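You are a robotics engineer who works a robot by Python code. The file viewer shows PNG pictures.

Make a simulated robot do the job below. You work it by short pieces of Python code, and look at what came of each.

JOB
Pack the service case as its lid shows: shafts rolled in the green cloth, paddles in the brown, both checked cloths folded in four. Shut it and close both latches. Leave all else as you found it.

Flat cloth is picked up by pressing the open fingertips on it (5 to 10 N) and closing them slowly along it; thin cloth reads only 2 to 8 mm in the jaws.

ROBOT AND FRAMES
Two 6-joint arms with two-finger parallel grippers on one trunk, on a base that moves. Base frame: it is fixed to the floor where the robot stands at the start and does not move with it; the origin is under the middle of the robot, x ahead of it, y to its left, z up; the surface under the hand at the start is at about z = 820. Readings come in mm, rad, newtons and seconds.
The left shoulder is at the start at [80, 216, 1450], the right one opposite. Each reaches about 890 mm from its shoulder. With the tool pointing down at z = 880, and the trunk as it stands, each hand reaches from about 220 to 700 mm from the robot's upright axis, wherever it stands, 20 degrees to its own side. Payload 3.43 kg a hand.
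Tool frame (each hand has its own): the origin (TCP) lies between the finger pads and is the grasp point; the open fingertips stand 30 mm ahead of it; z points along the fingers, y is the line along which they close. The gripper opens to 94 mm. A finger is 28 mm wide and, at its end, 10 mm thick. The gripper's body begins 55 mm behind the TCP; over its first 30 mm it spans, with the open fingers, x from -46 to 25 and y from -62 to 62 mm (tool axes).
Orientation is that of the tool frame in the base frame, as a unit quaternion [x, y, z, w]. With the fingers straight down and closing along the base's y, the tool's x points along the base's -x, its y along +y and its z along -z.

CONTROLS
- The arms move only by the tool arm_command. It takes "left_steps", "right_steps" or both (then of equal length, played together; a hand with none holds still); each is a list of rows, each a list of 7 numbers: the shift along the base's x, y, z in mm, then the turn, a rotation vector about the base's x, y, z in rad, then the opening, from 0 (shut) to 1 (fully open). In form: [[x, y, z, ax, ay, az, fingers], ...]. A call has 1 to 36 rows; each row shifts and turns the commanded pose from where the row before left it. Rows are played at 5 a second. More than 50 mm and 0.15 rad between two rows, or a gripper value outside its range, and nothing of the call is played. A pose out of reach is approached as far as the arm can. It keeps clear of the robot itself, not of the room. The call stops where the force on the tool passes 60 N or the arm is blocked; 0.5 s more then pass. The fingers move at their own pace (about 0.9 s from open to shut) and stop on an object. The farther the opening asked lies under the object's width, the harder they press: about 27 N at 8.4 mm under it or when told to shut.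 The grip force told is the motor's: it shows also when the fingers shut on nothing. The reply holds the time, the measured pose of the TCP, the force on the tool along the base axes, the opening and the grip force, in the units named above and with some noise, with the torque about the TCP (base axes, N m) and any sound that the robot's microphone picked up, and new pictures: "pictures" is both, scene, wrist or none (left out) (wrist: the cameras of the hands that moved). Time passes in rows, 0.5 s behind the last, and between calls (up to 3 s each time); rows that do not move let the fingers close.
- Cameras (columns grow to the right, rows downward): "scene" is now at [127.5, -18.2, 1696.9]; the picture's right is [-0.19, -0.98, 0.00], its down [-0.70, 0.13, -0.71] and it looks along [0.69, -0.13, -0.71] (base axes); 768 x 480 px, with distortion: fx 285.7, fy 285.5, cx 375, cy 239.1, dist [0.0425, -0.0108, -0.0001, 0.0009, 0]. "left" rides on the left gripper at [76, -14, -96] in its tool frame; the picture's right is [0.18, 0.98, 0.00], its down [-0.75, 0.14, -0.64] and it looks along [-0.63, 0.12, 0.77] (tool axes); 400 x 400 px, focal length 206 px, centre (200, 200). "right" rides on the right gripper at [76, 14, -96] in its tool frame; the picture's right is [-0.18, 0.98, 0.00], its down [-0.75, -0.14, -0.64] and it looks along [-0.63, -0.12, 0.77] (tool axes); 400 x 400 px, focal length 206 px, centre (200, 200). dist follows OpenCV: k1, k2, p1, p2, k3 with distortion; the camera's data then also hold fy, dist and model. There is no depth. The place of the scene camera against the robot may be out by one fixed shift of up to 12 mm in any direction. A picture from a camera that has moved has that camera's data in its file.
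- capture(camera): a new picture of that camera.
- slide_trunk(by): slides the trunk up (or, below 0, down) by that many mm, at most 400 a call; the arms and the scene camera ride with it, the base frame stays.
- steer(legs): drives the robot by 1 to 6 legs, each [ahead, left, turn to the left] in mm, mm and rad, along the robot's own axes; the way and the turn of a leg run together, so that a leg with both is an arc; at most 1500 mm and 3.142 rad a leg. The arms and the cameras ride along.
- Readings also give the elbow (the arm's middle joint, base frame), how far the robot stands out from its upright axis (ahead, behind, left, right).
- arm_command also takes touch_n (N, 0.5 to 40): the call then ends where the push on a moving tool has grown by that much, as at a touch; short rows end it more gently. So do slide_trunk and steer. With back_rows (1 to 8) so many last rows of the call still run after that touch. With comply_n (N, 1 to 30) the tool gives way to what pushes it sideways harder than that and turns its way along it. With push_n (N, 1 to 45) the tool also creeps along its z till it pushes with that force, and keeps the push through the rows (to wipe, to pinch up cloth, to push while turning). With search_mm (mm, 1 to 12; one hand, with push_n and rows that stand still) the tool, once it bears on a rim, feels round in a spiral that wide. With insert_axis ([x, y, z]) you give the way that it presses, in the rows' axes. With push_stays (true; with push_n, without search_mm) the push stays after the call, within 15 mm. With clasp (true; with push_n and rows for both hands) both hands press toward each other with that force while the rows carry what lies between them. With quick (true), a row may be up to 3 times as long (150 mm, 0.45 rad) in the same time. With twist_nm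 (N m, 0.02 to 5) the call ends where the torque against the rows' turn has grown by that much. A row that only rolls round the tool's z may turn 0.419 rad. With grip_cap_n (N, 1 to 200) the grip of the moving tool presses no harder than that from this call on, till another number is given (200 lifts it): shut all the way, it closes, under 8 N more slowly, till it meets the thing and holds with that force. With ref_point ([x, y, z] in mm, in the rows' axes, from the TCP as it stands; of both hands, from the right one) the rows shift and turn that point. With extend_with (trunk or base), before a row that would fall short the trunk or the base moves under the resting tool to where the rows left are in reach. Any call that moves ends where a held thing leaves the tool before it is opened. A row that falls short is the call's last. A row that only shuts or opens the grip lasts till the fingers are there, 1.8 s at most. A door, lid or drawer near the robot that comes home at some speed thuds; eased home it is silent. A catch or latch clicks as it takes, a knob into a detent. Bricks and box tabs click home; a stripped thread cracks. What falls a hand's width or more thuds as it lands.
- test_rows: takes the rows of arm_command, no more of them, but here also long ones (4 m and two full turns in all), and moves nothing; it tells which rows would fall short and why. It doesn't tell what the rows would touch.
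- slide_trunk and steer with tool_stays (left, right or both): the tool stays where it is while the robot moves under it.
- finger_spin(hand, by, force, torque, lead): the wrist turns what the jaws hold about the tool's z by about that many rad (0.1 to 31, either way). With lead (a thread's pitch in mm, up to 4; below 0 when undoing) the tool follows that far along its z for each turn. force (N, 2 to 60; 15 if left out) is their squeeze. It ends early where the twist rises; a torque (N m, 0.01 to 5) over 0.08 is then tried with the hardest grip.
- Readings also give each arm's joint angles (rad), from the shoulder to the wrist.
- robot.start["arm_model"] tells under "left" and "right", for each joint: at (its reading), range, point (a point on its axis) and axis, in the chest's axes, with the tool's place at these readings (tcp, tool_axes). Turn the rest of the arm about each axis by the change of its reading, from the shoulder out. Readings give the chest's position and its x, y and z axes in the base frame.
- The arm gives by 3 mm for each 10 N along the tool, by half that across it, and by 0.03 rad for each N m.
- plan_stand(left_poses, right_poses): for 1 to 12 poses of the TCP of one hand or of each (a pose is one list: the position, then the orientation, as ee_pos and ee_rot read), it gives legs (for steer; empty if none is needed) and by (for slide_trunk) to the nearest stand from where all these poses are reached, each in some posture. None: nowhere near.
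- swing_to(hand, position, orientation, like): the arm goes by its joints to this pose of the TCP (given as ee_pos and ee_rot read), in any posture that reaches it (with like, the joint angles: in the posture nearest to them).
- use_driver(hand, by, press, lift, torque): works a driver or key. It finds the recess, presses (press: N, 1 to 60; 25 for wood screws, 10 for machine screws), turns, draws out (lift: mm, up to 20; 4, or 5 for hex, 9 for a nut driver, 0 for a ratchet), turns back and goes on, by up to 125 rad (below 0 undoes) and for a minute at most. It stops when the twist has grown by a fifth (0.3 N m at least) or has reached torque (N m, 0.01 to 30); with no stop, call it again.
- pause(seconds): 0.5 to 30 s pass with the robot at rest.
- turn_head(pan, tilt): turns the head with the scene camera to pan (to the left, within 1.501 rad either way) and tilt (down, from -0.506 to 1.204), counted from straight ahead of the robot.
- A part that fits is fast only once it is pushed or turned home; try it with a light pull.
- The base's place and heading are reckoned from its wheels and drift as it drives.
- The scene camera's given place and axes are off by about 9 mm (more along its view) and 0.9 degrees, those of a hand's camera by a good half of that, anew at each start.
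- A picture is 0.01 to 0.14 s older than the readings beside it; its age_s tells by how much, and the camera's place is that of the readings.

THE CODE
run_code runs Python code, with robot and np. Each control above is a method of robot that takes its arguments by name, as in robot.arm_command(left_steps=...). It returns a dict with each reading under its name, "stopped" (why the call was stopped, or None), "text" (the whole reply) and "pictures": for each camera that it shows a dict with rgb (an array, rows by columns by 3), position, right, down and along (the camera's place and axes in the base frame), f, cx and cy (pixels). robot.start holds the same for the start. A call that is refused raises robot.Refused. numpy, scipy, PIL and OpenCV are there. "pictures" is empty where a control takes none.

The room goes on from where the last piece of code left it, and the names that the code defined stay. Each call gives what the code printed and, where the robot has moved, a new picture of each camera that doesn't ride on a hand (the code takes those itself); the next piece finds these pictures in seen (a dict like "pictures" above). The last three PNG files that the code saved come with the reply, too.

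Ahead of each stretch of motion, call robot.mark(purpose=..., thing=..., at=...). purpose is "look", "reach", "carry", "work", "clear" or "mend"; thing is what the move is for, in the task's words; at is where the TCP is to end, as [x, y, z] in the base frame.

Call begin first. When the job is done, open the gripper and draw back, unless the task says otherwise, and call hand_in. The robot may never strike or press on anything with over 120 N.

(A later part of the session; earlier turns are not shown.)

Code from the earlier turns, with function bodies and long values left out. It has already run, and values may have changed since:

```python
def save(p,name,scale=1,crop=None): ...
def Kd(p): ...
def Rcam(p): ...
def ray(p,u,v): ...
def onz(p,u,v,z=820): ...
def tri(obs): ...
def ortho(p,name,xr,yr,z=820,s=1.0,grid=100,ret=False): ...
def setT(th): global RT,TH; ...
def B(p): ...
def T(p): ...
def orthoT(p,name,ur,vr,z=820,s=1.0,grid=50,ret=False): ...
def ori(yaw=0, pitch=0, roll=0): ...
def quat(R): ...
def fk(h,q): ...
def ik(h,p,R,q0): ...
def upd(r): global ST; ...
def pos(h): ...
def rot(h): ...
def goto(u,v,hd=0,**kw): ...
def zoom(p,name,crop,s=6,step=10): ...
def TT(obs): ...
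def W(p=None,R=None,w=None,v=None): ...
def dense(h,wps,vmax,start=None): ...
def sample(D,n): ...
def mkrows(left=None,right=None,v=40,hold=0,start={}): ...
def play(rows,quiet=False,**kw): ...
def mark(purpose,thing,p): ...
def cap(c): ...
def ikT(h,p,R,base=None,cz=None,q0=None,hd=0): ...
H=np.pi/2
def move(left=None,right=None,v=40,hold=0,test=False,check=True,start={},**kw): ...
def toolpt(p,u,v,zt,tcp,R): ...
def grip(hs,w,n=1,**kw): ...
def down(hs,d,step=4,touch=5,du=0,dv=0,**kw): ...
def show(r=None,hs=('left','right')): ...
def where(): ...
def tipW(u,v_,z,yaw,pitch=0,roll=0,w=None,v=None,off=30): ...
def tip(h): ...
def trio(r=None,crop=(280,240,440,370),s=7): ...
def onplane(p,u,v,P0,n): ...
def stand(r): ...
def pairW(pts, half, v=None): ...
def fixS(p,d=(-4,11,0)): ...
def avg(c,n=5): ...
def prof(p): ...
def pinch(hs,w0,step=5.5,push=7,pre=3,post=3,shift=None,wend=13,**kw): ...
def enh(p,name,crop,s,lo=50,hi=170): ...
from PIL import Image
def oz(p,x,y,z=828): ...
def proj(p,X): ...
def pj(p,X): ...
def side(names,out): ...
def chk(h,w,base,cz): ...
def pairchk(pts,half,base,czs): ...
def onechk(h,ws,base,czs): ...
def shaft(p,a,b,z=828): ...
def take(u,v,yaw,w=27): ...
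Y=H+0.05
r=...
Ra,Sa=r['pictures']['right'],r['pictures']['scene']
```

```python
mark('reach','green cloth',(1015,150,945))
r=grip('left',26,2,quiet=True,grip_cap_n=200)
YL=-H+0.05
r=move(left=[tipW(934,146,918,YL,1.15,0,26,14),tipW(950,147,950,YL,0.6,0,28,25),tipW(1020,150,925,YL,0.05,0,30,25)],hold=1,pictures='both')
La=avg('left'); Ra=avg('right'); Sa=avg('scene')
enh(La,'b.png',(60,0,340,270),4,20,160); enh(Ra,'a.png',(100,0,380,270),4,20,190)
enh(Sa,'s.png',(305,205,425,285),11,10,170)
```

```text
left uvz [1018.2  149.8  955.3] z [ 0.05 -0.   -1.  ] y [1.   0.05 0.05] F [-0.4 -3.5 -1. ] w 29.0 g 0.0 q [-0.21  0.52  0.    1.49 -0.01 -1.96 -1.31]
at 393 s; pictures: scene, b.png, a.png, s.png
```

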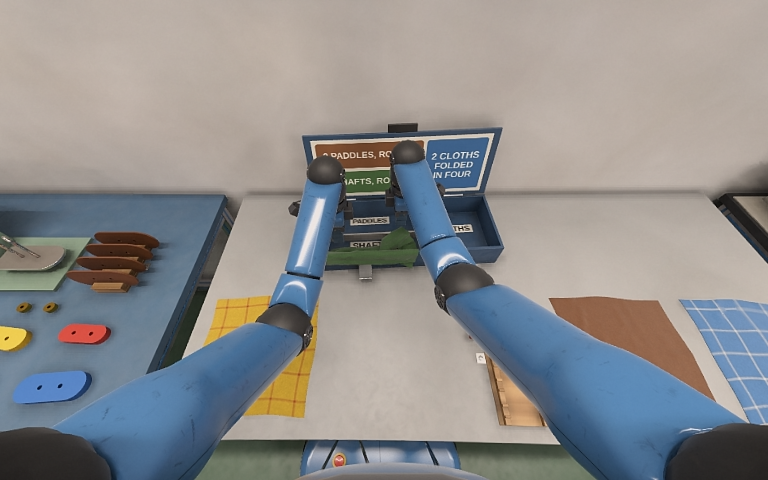

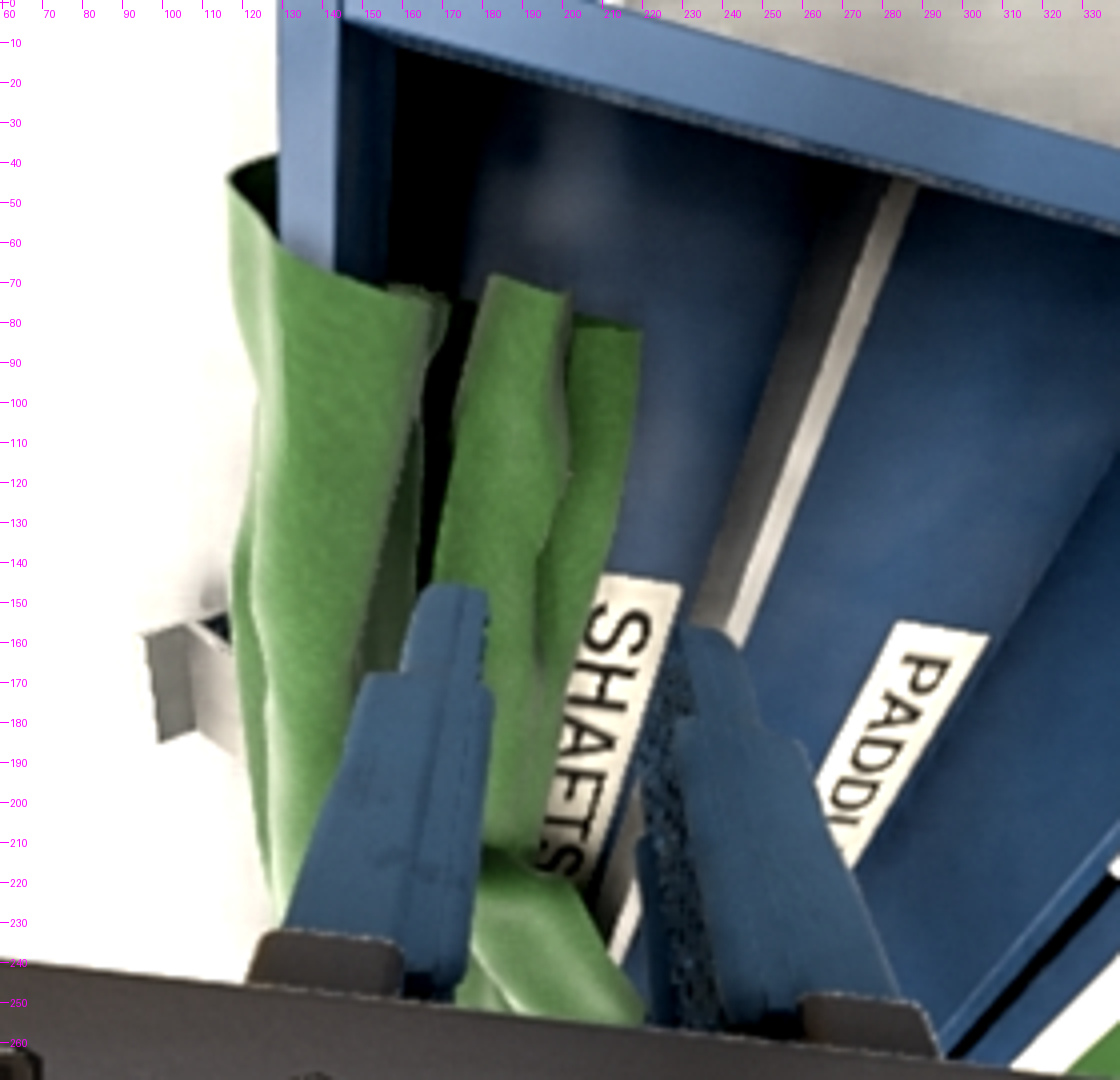

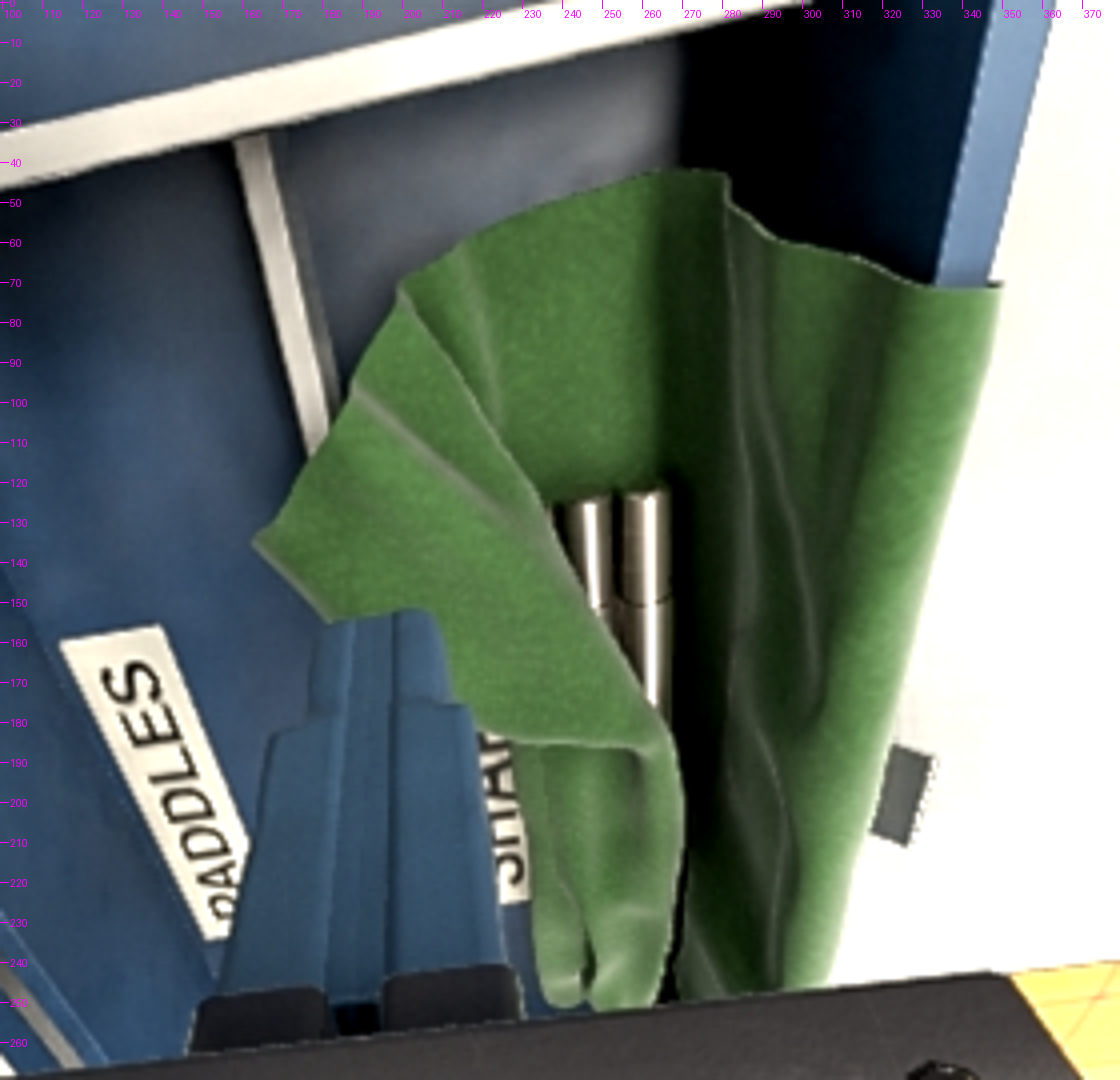

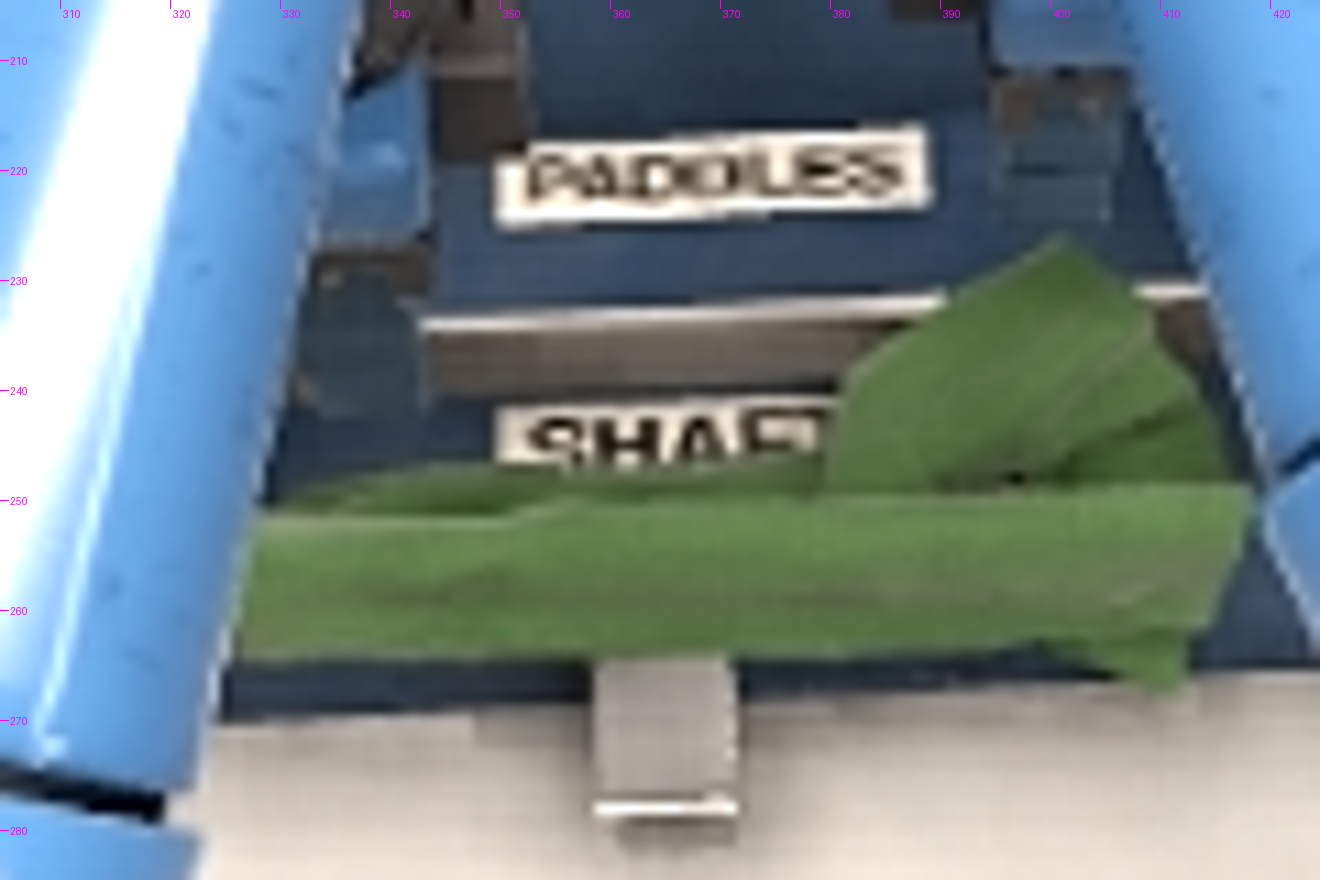

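```python
Sf=fixS(Sa,(-8,11,0))
print('corner',TT([(Sf,401,226),(Ra,163,135)]),oz(Ra,163,135,864))
print('hem left corner',TT([(La,202,73),(Ra,247,252)]),TT([(La,202,73),(Ra,246,247)]), oz(La,202,73,850),oz(La,202,73,860))
for q in [(202,73),(202,115),(195,140),(194,190)]: print('hem edge',q,oz(La,*q,853))
for q in [(183,68),(173,100),(168,140)]: print('fold',q,oz(La,*q,850))
for q in [(220,82),(214,130),(197,195)]: print('far fold',q,oz(La,*q,840))
print('rim',oz(La,129,20,904),oz(La,144,20,904),'div',oz(La,286,46,861),oz(La,245,157,861))
print('shafts right',oz(Ra,247,124,838),oz(Ra,261,122,838))
orthoT(La,'/tmp/a.png',(940,1120),(20,240),z=852,s=3.6,grid=20)
orthoT(Ra,'/tmp/b.png',(940,1120),(-100,120),z=852,s=3.6,grid=20); side(['/tmp/a.png','/tmp/b.png'],'a.png')
```

```text
corner (array([1101.3,  -33. ,  865.6]), array([0.9, 0.9])) [1101.1  -33.1  864. ]
hem left corner (array([1017. ,  195.6,  834. ]), array([1.8, 1.8])) (array([1017.5,  194.3,  824.8]), array([1.4, 1.4])) [1013.8  197.6  850. ] [1012.9  198.9  860. ]
hem edge (202, 73) [1013.5  198.   853. ]
hem edge (202, 115) [1021.7  165.1  853. ]
hem edge (195, 140) [1020.6  139.6  853. ]
hem edge (194, 190) [1033.4   76.9  853. ]
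fold (183, 68) [997.6 197.4 850. ]
fold (173, 100) [993.3 171.2 850. ]
fold (168, 140) [994.  132.4 850. ]
far fold (220, 82) [1032.4  193.   840. ]
far fold (214, 130) [1039.4  149.   840. ]
far fold (197, 195) [1041.6   59.7  840. ]
rim [965.2 219.8 904. ] [972.9 221.6 904. ] div [1070.4  230.4  861. ] [1074.7  135.9  861. ]
shafts right [1022.   -22.8  838. ] [1008.3  -22.9  838. ]
at 393 s; pictures: a.png, b.png, a.png
```

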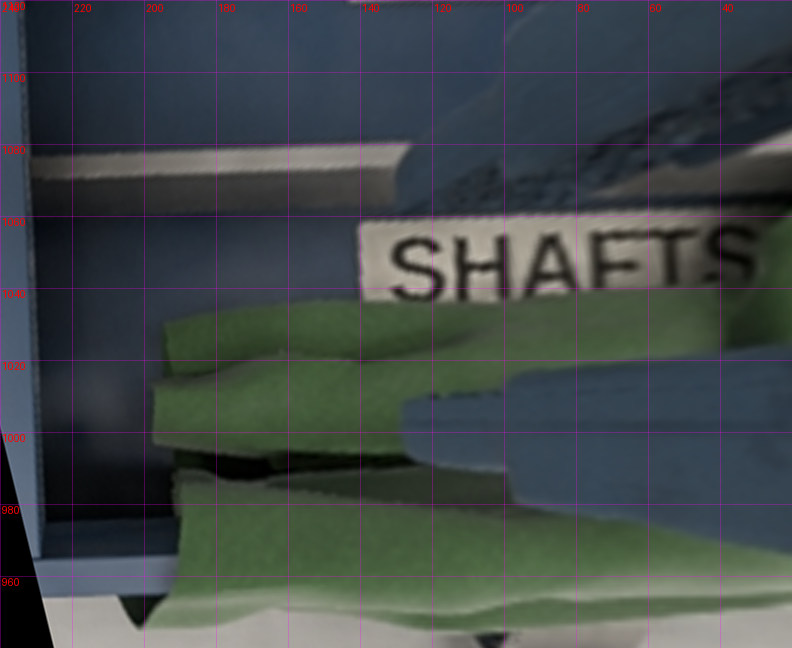

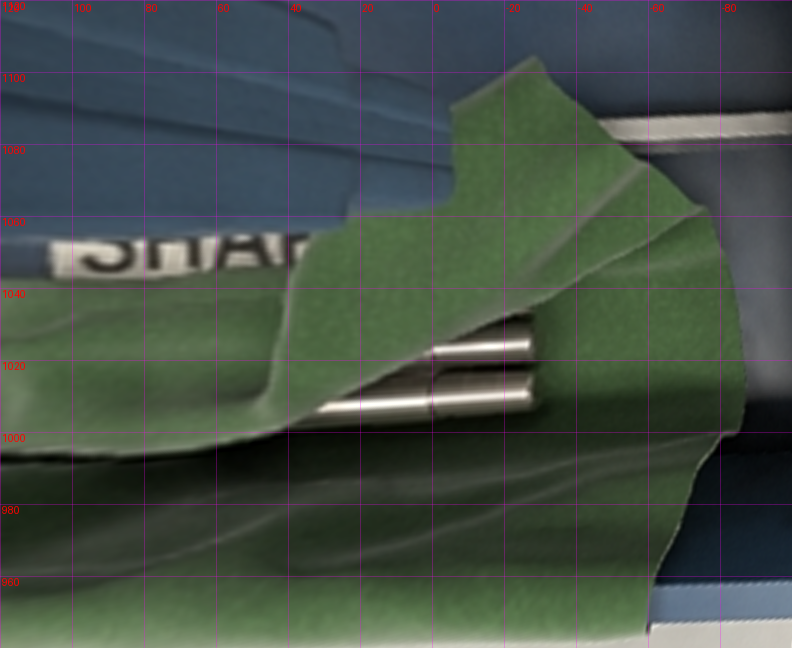

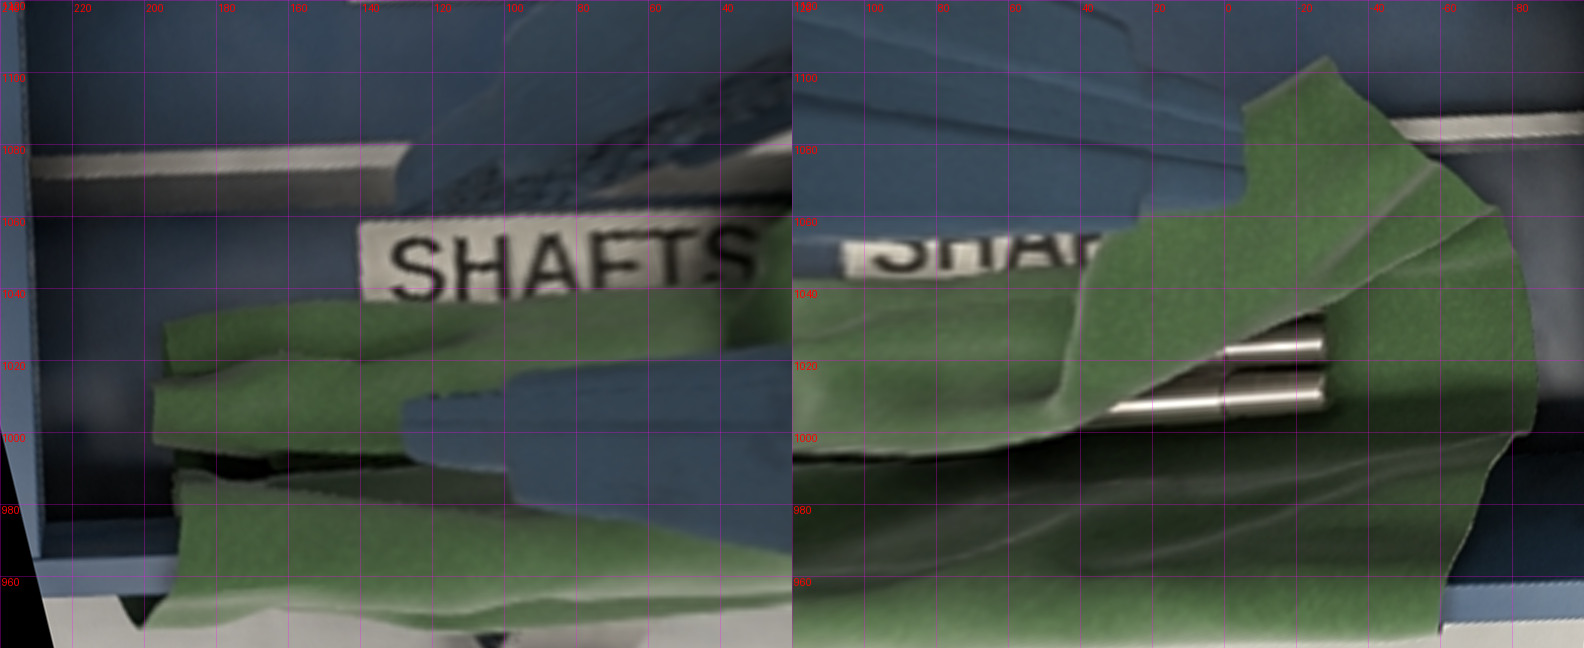

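```python
mark('mend','green cloth',(1008,-60,880))
r=move(right=[tipW(1086,-30,885,Y,0,0,44,16),tipW(1087,-30,866,Y,0,0,44,9),tipW(1087,-30,853,Y,0,0,44,6),tipW(1083,-30,853,Y,0,0,30,4),tipW(1079.5,-30,853,Y,0,0,16,4)],hold=1,touch_n=8)
r=grip('right',0,4,grip_cap_n=5,comply_n=4)
r=play({'right_steps':[[0,0,3.5,0,0,0,0]]*5+[[0,0,0,0,0,0,0]]*2},touch_n=15,pictures='wrist')
Ra=r['pictures']['right']; enh(Ra,'a.png',(100,0,380,270),4,20,190)
```

```text
right uvz [1080.8  -30.4  882.8] z [ 0.  0. -1.] y [-1.   -0.05  0.  ] F [-0.4  0.2  1.2] w 16.1 g 0.1 q [-0.24  0.76  0.    0.83  0.   -1.59 -1.38]
right uvz [1079.   -30.5  882.3] z [-0.01  0.   -1.  ] y [-1.   -0.05  0.01] F [-4.2  0.8  0.4] w 8.0 g 4.1 q [-0.24  0.76  0.    0.83  0.   -1.6  -1.38]
right uvz [1080.7  -29.9  900. ] z [ 0.  0. -1.] y [-1.   -0.05  0.  ] F [-0.1 -0.5 -0.8] w 8.0 g 4.2 q [-0.25  0.76  0.    0.9   0.   -1.65 -1.38]
at 401 s; pictures: scene, a.png
```

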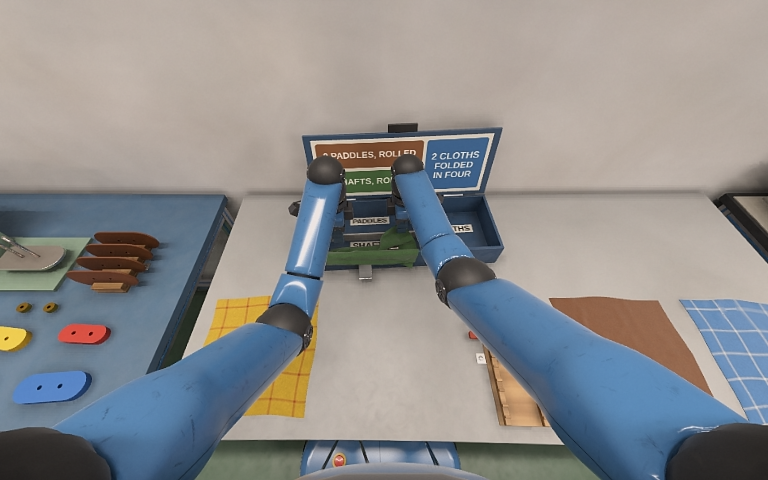

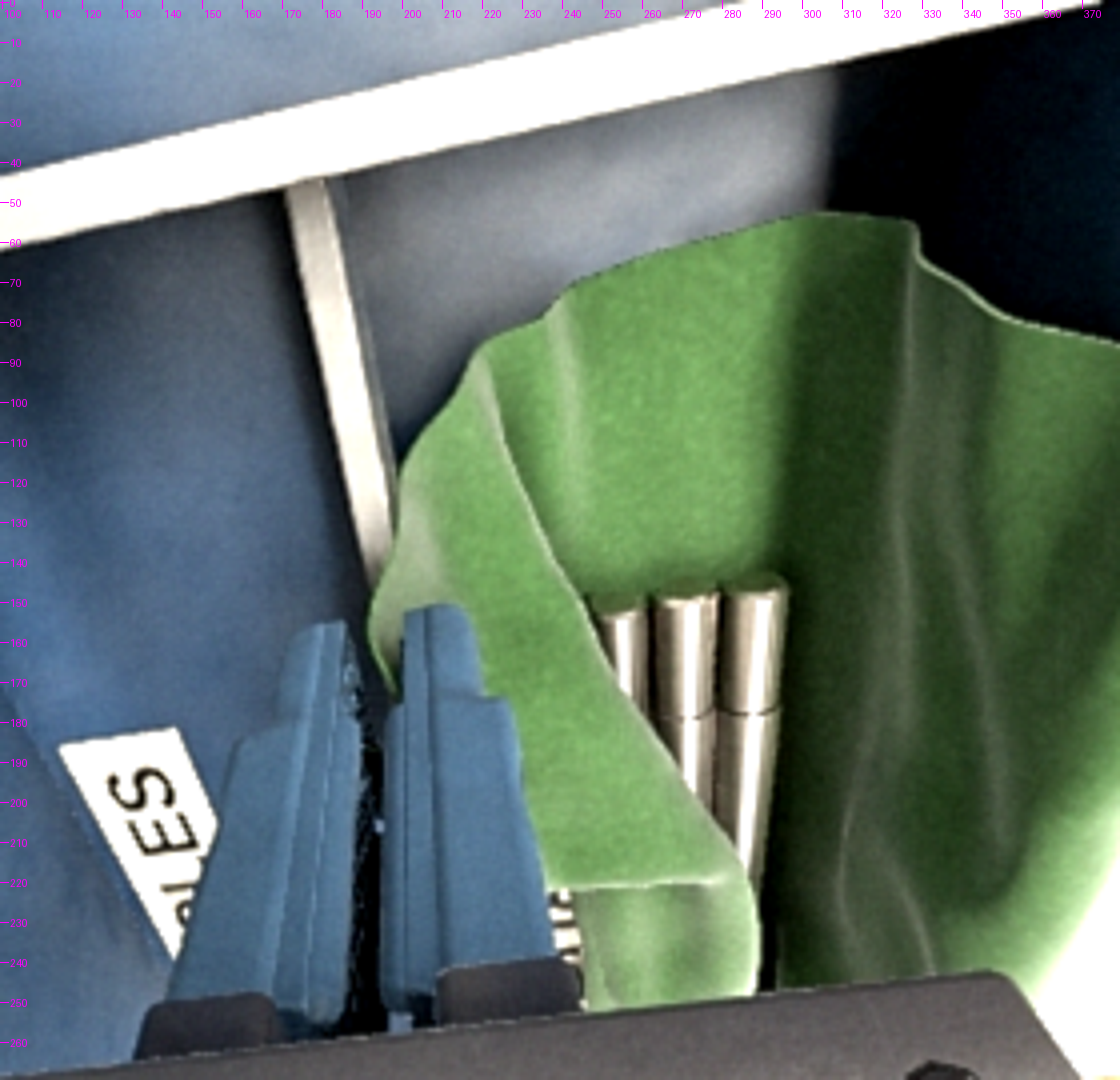

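```python
r=play({'right_steps':[[0,0,0,0,0,0,3.2/94],[0,0,0,0,0,0,0],[0,0,0,0,0,0,0]]},grip_cap_n=200)
r=move(right=[tipW(1060,-36,872,Y,0,0,0,10),tipW(1025,-52,864,Y,0,0,0,12),tipW(1010,-58,850,Y,-0.03,0,0,8)],hold=1,touch_n=8,pictures='both')
Ra=r['pictures']['right']; La=cap('left'); enh(Ra,'a.png',(60,0,340,270),4,20,190); enh(La,'b.png',(60,0,340,270),4,20,160)
```

```text
STOPPED: stopped in row 1 (right hand): the held thing left the tool; the commanded pose is now the measured one
right uvz [1080.5  -29.9  899.9] z [-0. -0. -1.] y [-1.   -0.05  0.  ] F [ 0.7 -0.3 -0.8] w 4.2 g 0.0 q [-0.25  0.76  0.    0.89  0.   -1.65 -1.38]
right uvz [1010.8  -57.7  880.1] z [-0.03  0.   -1.  ] y [-1.   -0.05  0.03] F [0.4 0.5 0.5] w 1.8 g 25.5 q [-0.22  0.51  0.    1.27  0.01 -1.81 -1.4 ]
at 405 s; pictures: scene, a.png, b.png
```

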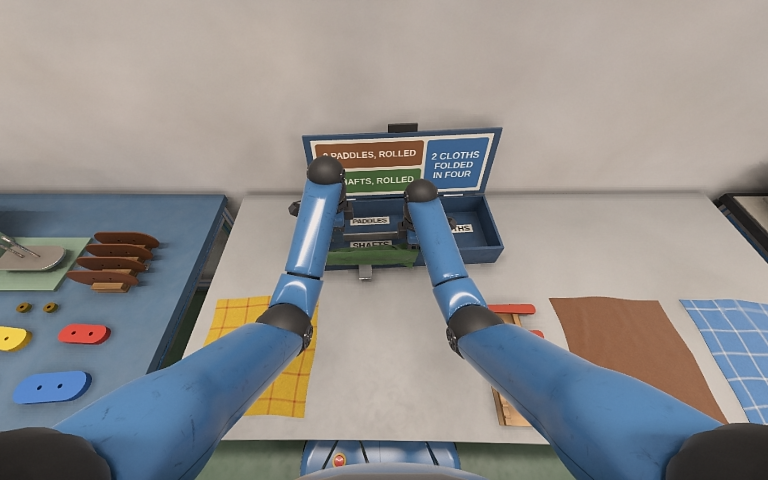

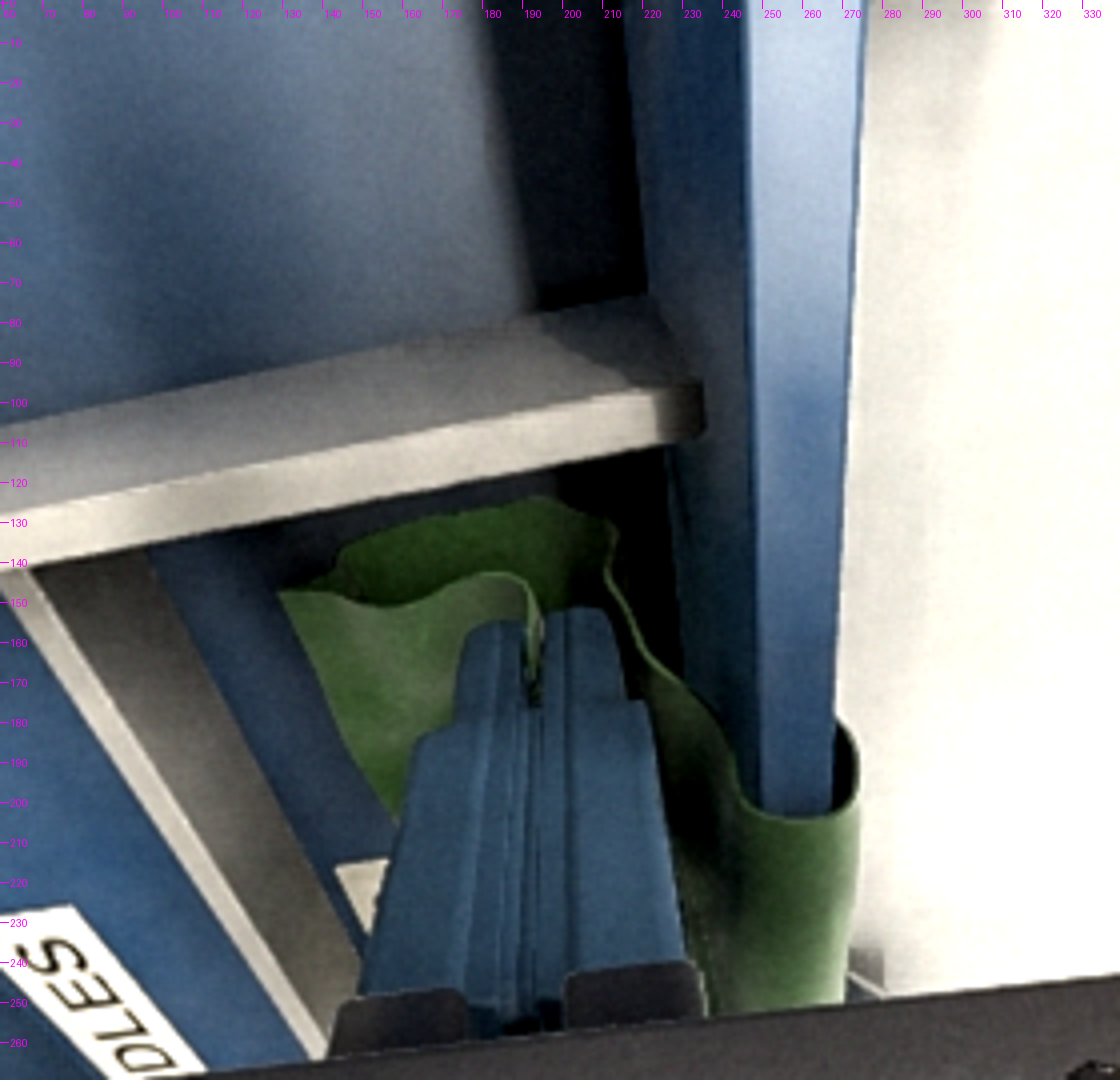

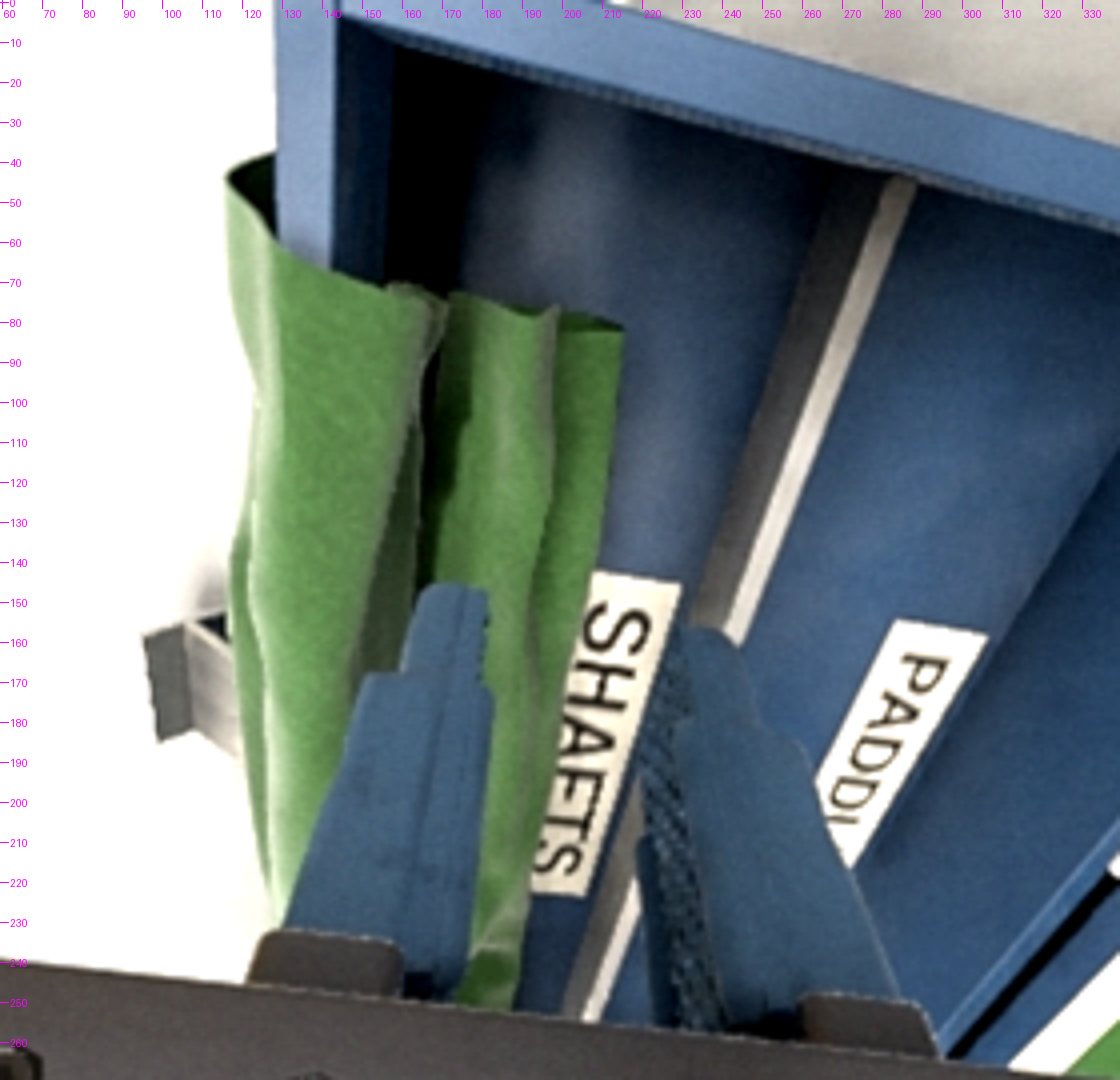

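```python
r=grip('right',26,2,quiet=True)
mark('reach','green cloth',(1012,140,878))
r=move(right=[tipW(1014,-50,872,Y,0,0,26,12),tipW(1019,0,872,Y,0,0,26,18),tipW(1019,0,856,Y,0,0,26,8)],
       left=[tipW(1014,143,890,YL,0,0,26,14),tipW(1012,140,872,YL,0,0,26,10),tipW(1012,140,856,YL,0,0,26,8)],hold=1,pictures='wrist')
Ra=r['pictures']['right']; La=r['pictures']['left']; enh(Ra,'/tmp/a.png',(100,0,300,270),4,20,190); enh(La,'/tmp/b.png',(100,0,300,270),4,20,160); side(['/tmp/b.png','/tmp/a.png'],'lr.png')
```

```text
left uvz [1011.3  139.8  886.2] z [ 0.01  0.   -1.  ] y [1.   0.05 0.01] F [-2.8 -3.3 -0.9] w 26.2 g 0.1 q [-0.23  0.49  0.    1.33 -0.   -1.81 -1.29]
right uvz [ 1.0164e+03 -4.0000e-01  8.8560e+02] z [-0.  0. -1.] y [-1.   -0.05  0.  ] F [-0.4 -1.1  0.4] w 25.9 g 0.0 q [-0.33  0.56  0.    1.21  0.   -1.76 -1.3 ]
at 409 s; pictures: scene, a.png, b.png, lr.png
```

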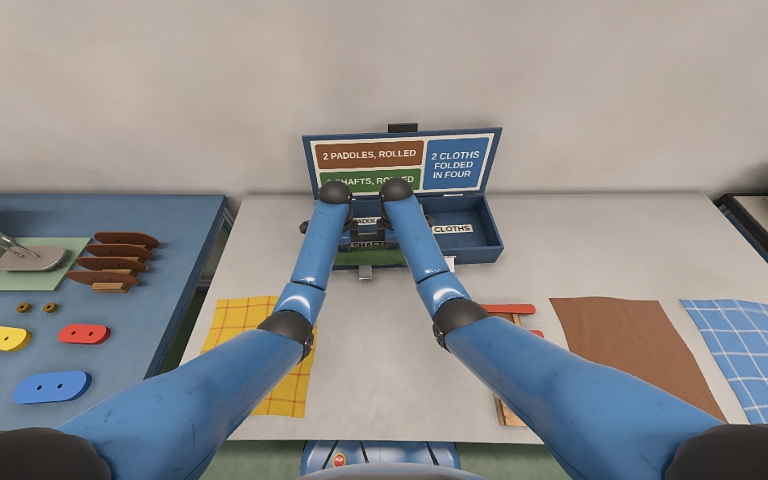

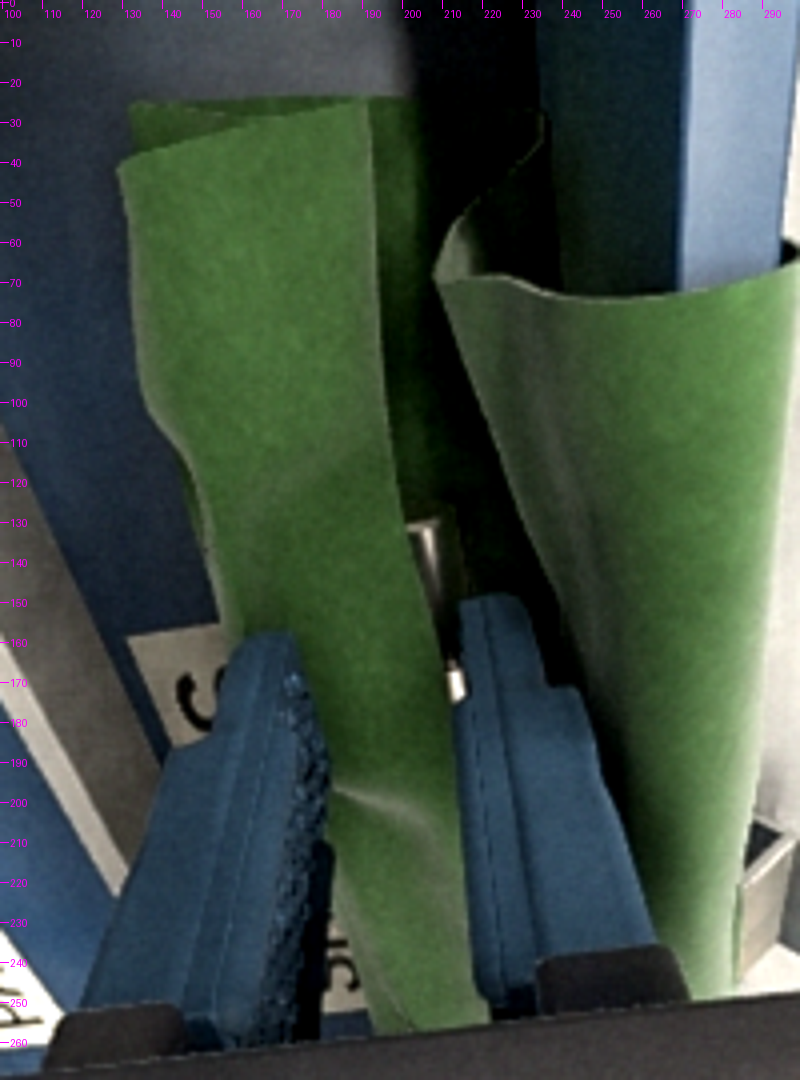

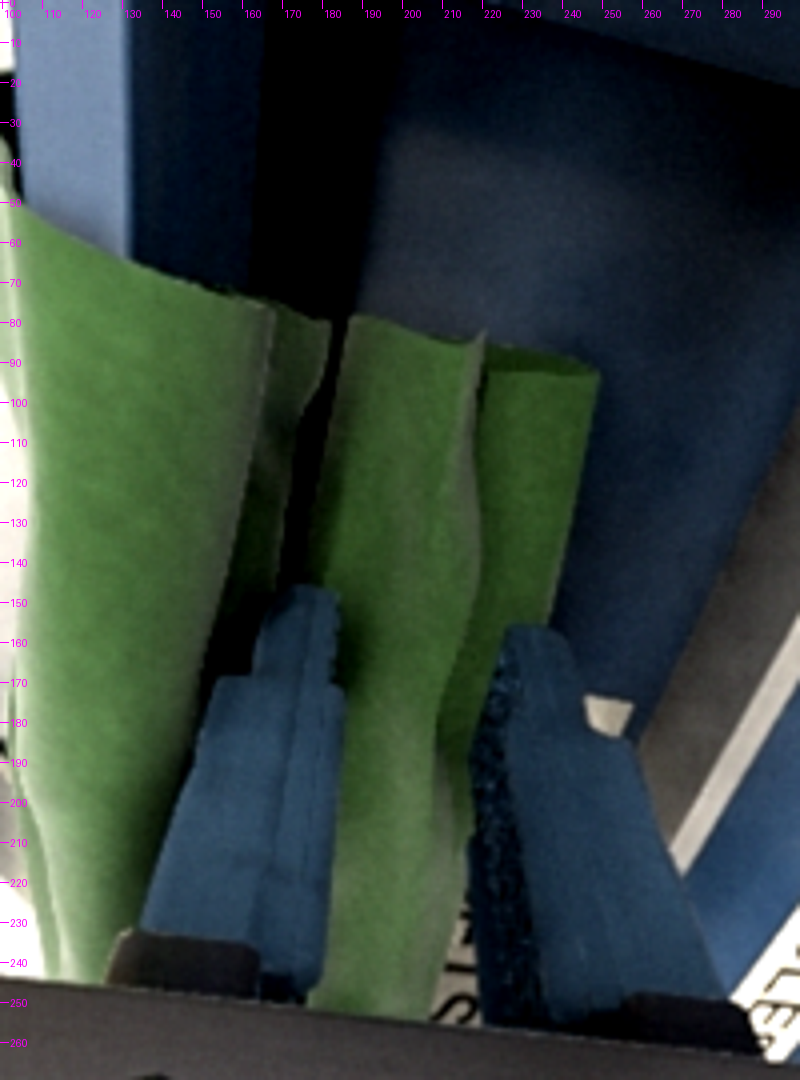

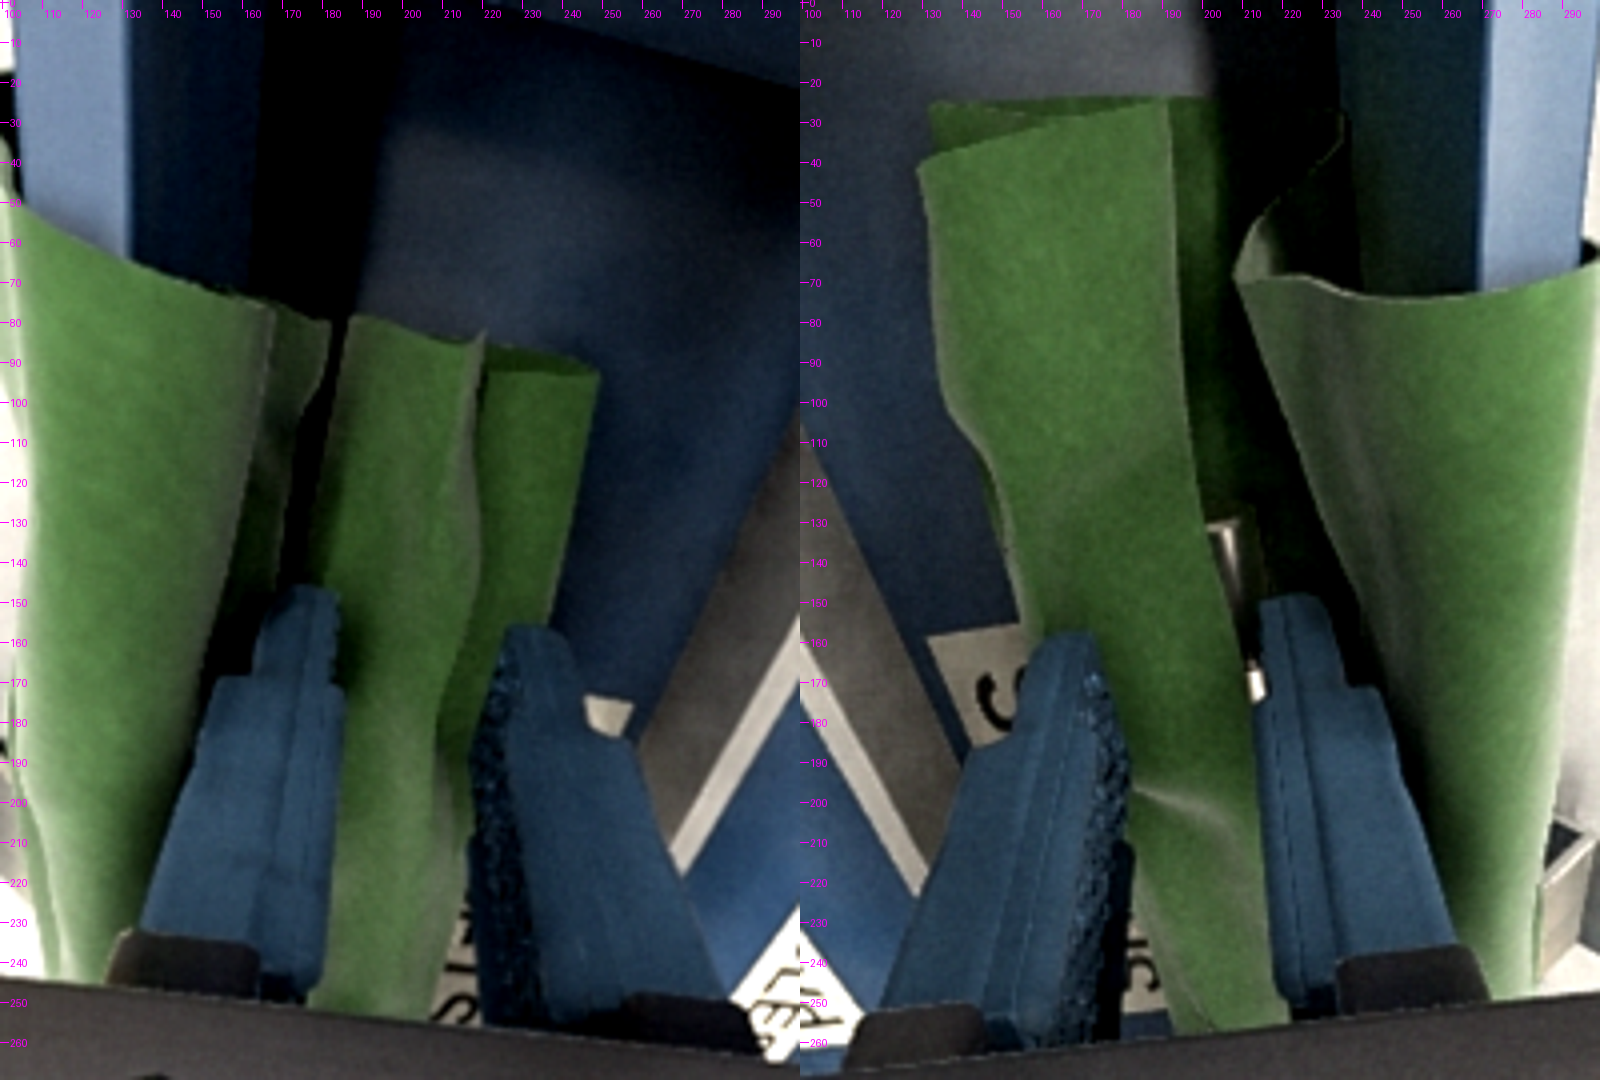

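```python
r=move(right=[tipW(1021,0,851,Y,0,0,26,5)],left=[tipW(1011.5,140,851,YL,0,0,26,5)],quiet=True)
r=pinch(['left','right'],26,push=6,step=4.5,pictures='wrist')
Ra=r['pictures']['right']; La=r['pictures']['left']; enh(Ra,'/tmp/a.png',(100,0,300,270),4,20,190); enh(La,'/tmp/b.png',(100,0,300,270),4,20,160)
import os
def side(names,out):
    ims=[Image.open(n).copy() for n in names]; I=Image.new('RGB',(sum(i.width for i in ims),max(i.height for i in ims))); x=0
    for i in ims: I.paste(i,(x,0)); x+=i.width
    for n in names: os.remove(n)
    I.save(out)
side(['/tmp/b.png','/tmp/a.png'],'lr.png')
def lr(r=None,crop=(100,0,300,270),s=4,hiL=160,hiR=190):
    global Ra,La
    P=r['pictures'] if r else {}
    Ra=P.get('right') or cap('right'); La=P.get('left') or cap('left')
    enh(Ra,'/tmp/a.png',crop,s,20,hiR); enh(La,'/tmp/b.png',(400-crop[2],crop[1],400-crop[0],crop[3]),s,20,hiL); side(['/tmp/b.png','/tmp/a.png'],'lr.png')
```

```text
left uvz [1011.6  139.6  873.1] z [-0.   -0.01 -1.  ] y [ 1.    0.05 -0.  ] F [-0.1 -3.3  5.8] w 7.0 g 11.7 q [-0.22  0.49  0.    1.27  0.   -1.77 -1.3 ]
right uvz [1.0206e+03 6.0000e-01 8.7360e+02] z [ 0. -0. -1.] y [-1.   -0.05 -0.  ] F [-0.3 -2.7  6.2] w 3.8 g 4.3 q [-0.33  0.57  0.    1.14 -0.   -1.71 -1.3 ]
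at 417 s; pictures: scene, lr.png
```

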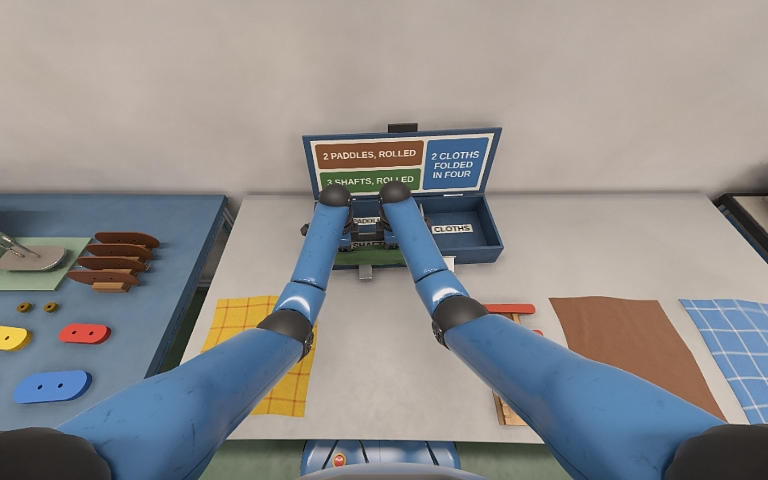

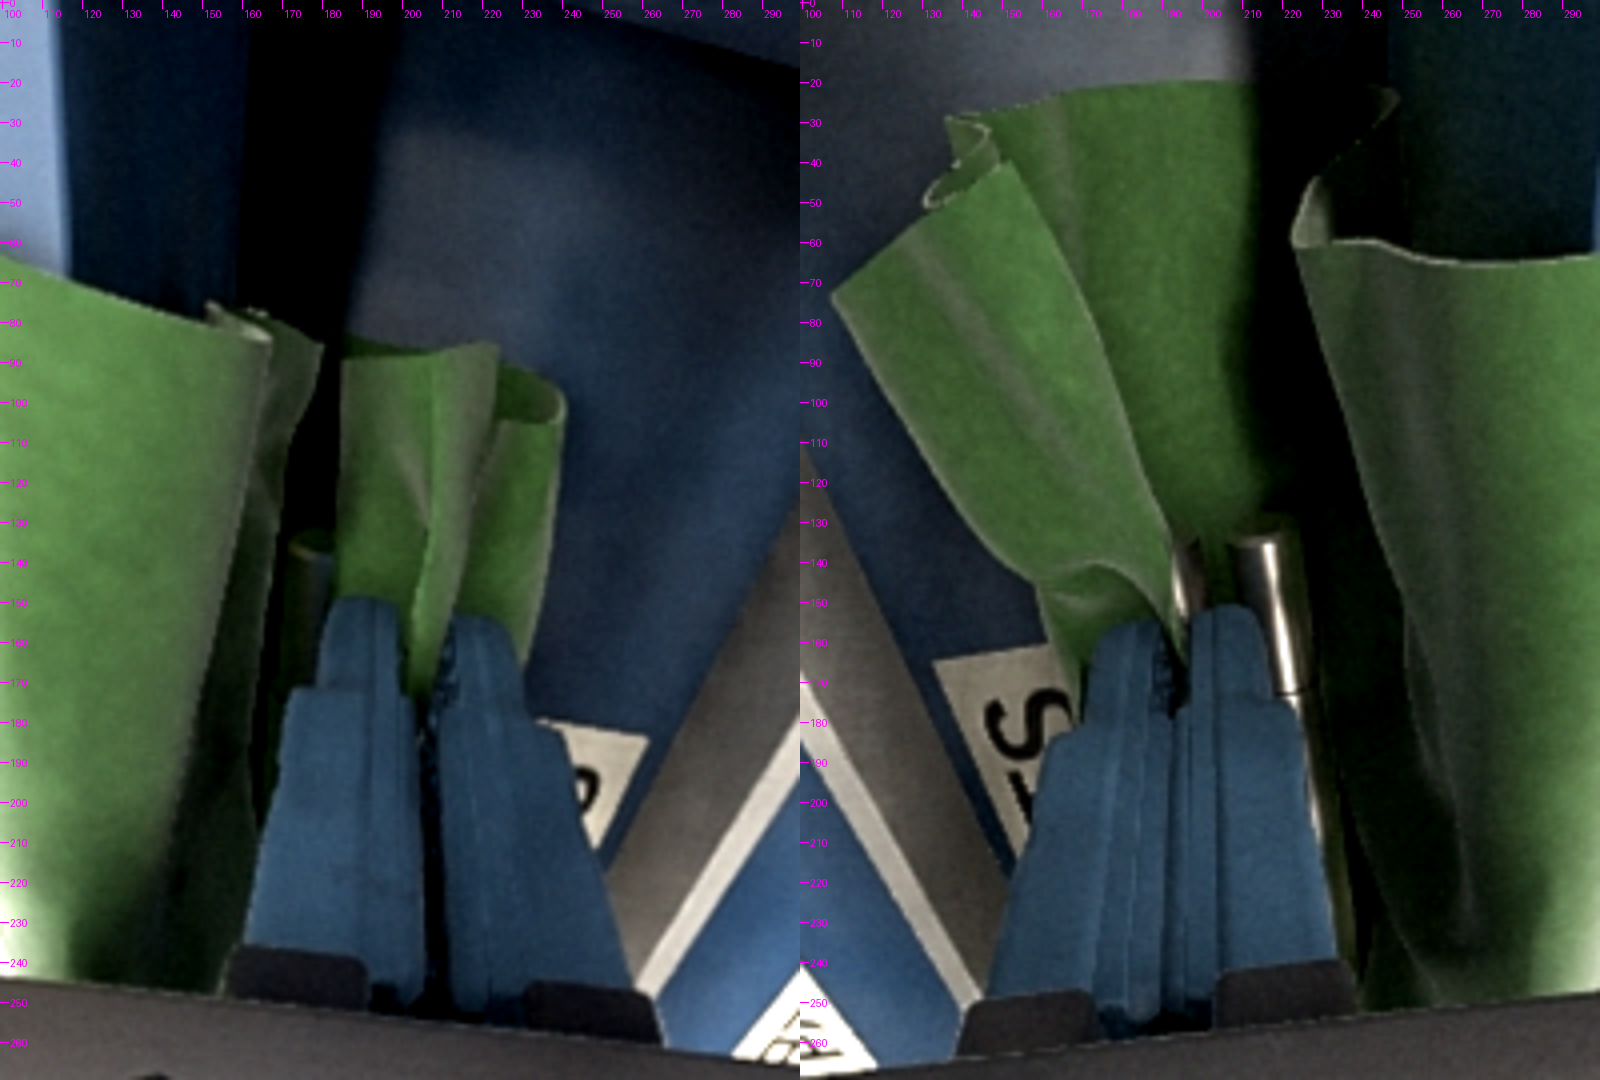

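```python
Ra=avg('right'); La=avg('left')
enh(Ra,'/tmp/a.png',(160,100,280,240),7,5,110); enh(La,'/tmp/b.png',(130,100,250,240),7,5,90); side(['/tmp/b.png','/tmp/a.png'],'lr.png')
for q in [(215,134),(196,134),(222,172)]: print('R',q,oz(Ra,*q,836))
for q in [(178,134)]: print('L',q,oz(La,*q,836))
print('rim R',oz(Ra,299,20,904),'rim L',oz(La,117,20,904))
print('tips in cams',pj(Ra,tip('right')),pj(La,tip('left')))
print(oz(Ra,195,152,843.6),oz(La,205,151,843.1))
```

```text
R (215, 134) [1008.4  -20.9  836. ]
R (196, 134) [1021.   -22.5  836. ]
R (222, 172) [1005.6    9.6  836. ]
L (178, 134) [991.8 158.9 836. ]
rim R [986.8 -74.6 904. ] rim L [973.9 212.1 904. ]
tips in cams [201.  169.2] [200.  169.9]
[1022.9  -13.3  843.6] [1011.4  154.5  843.1]
at 417 s; pictures: lr.png
```

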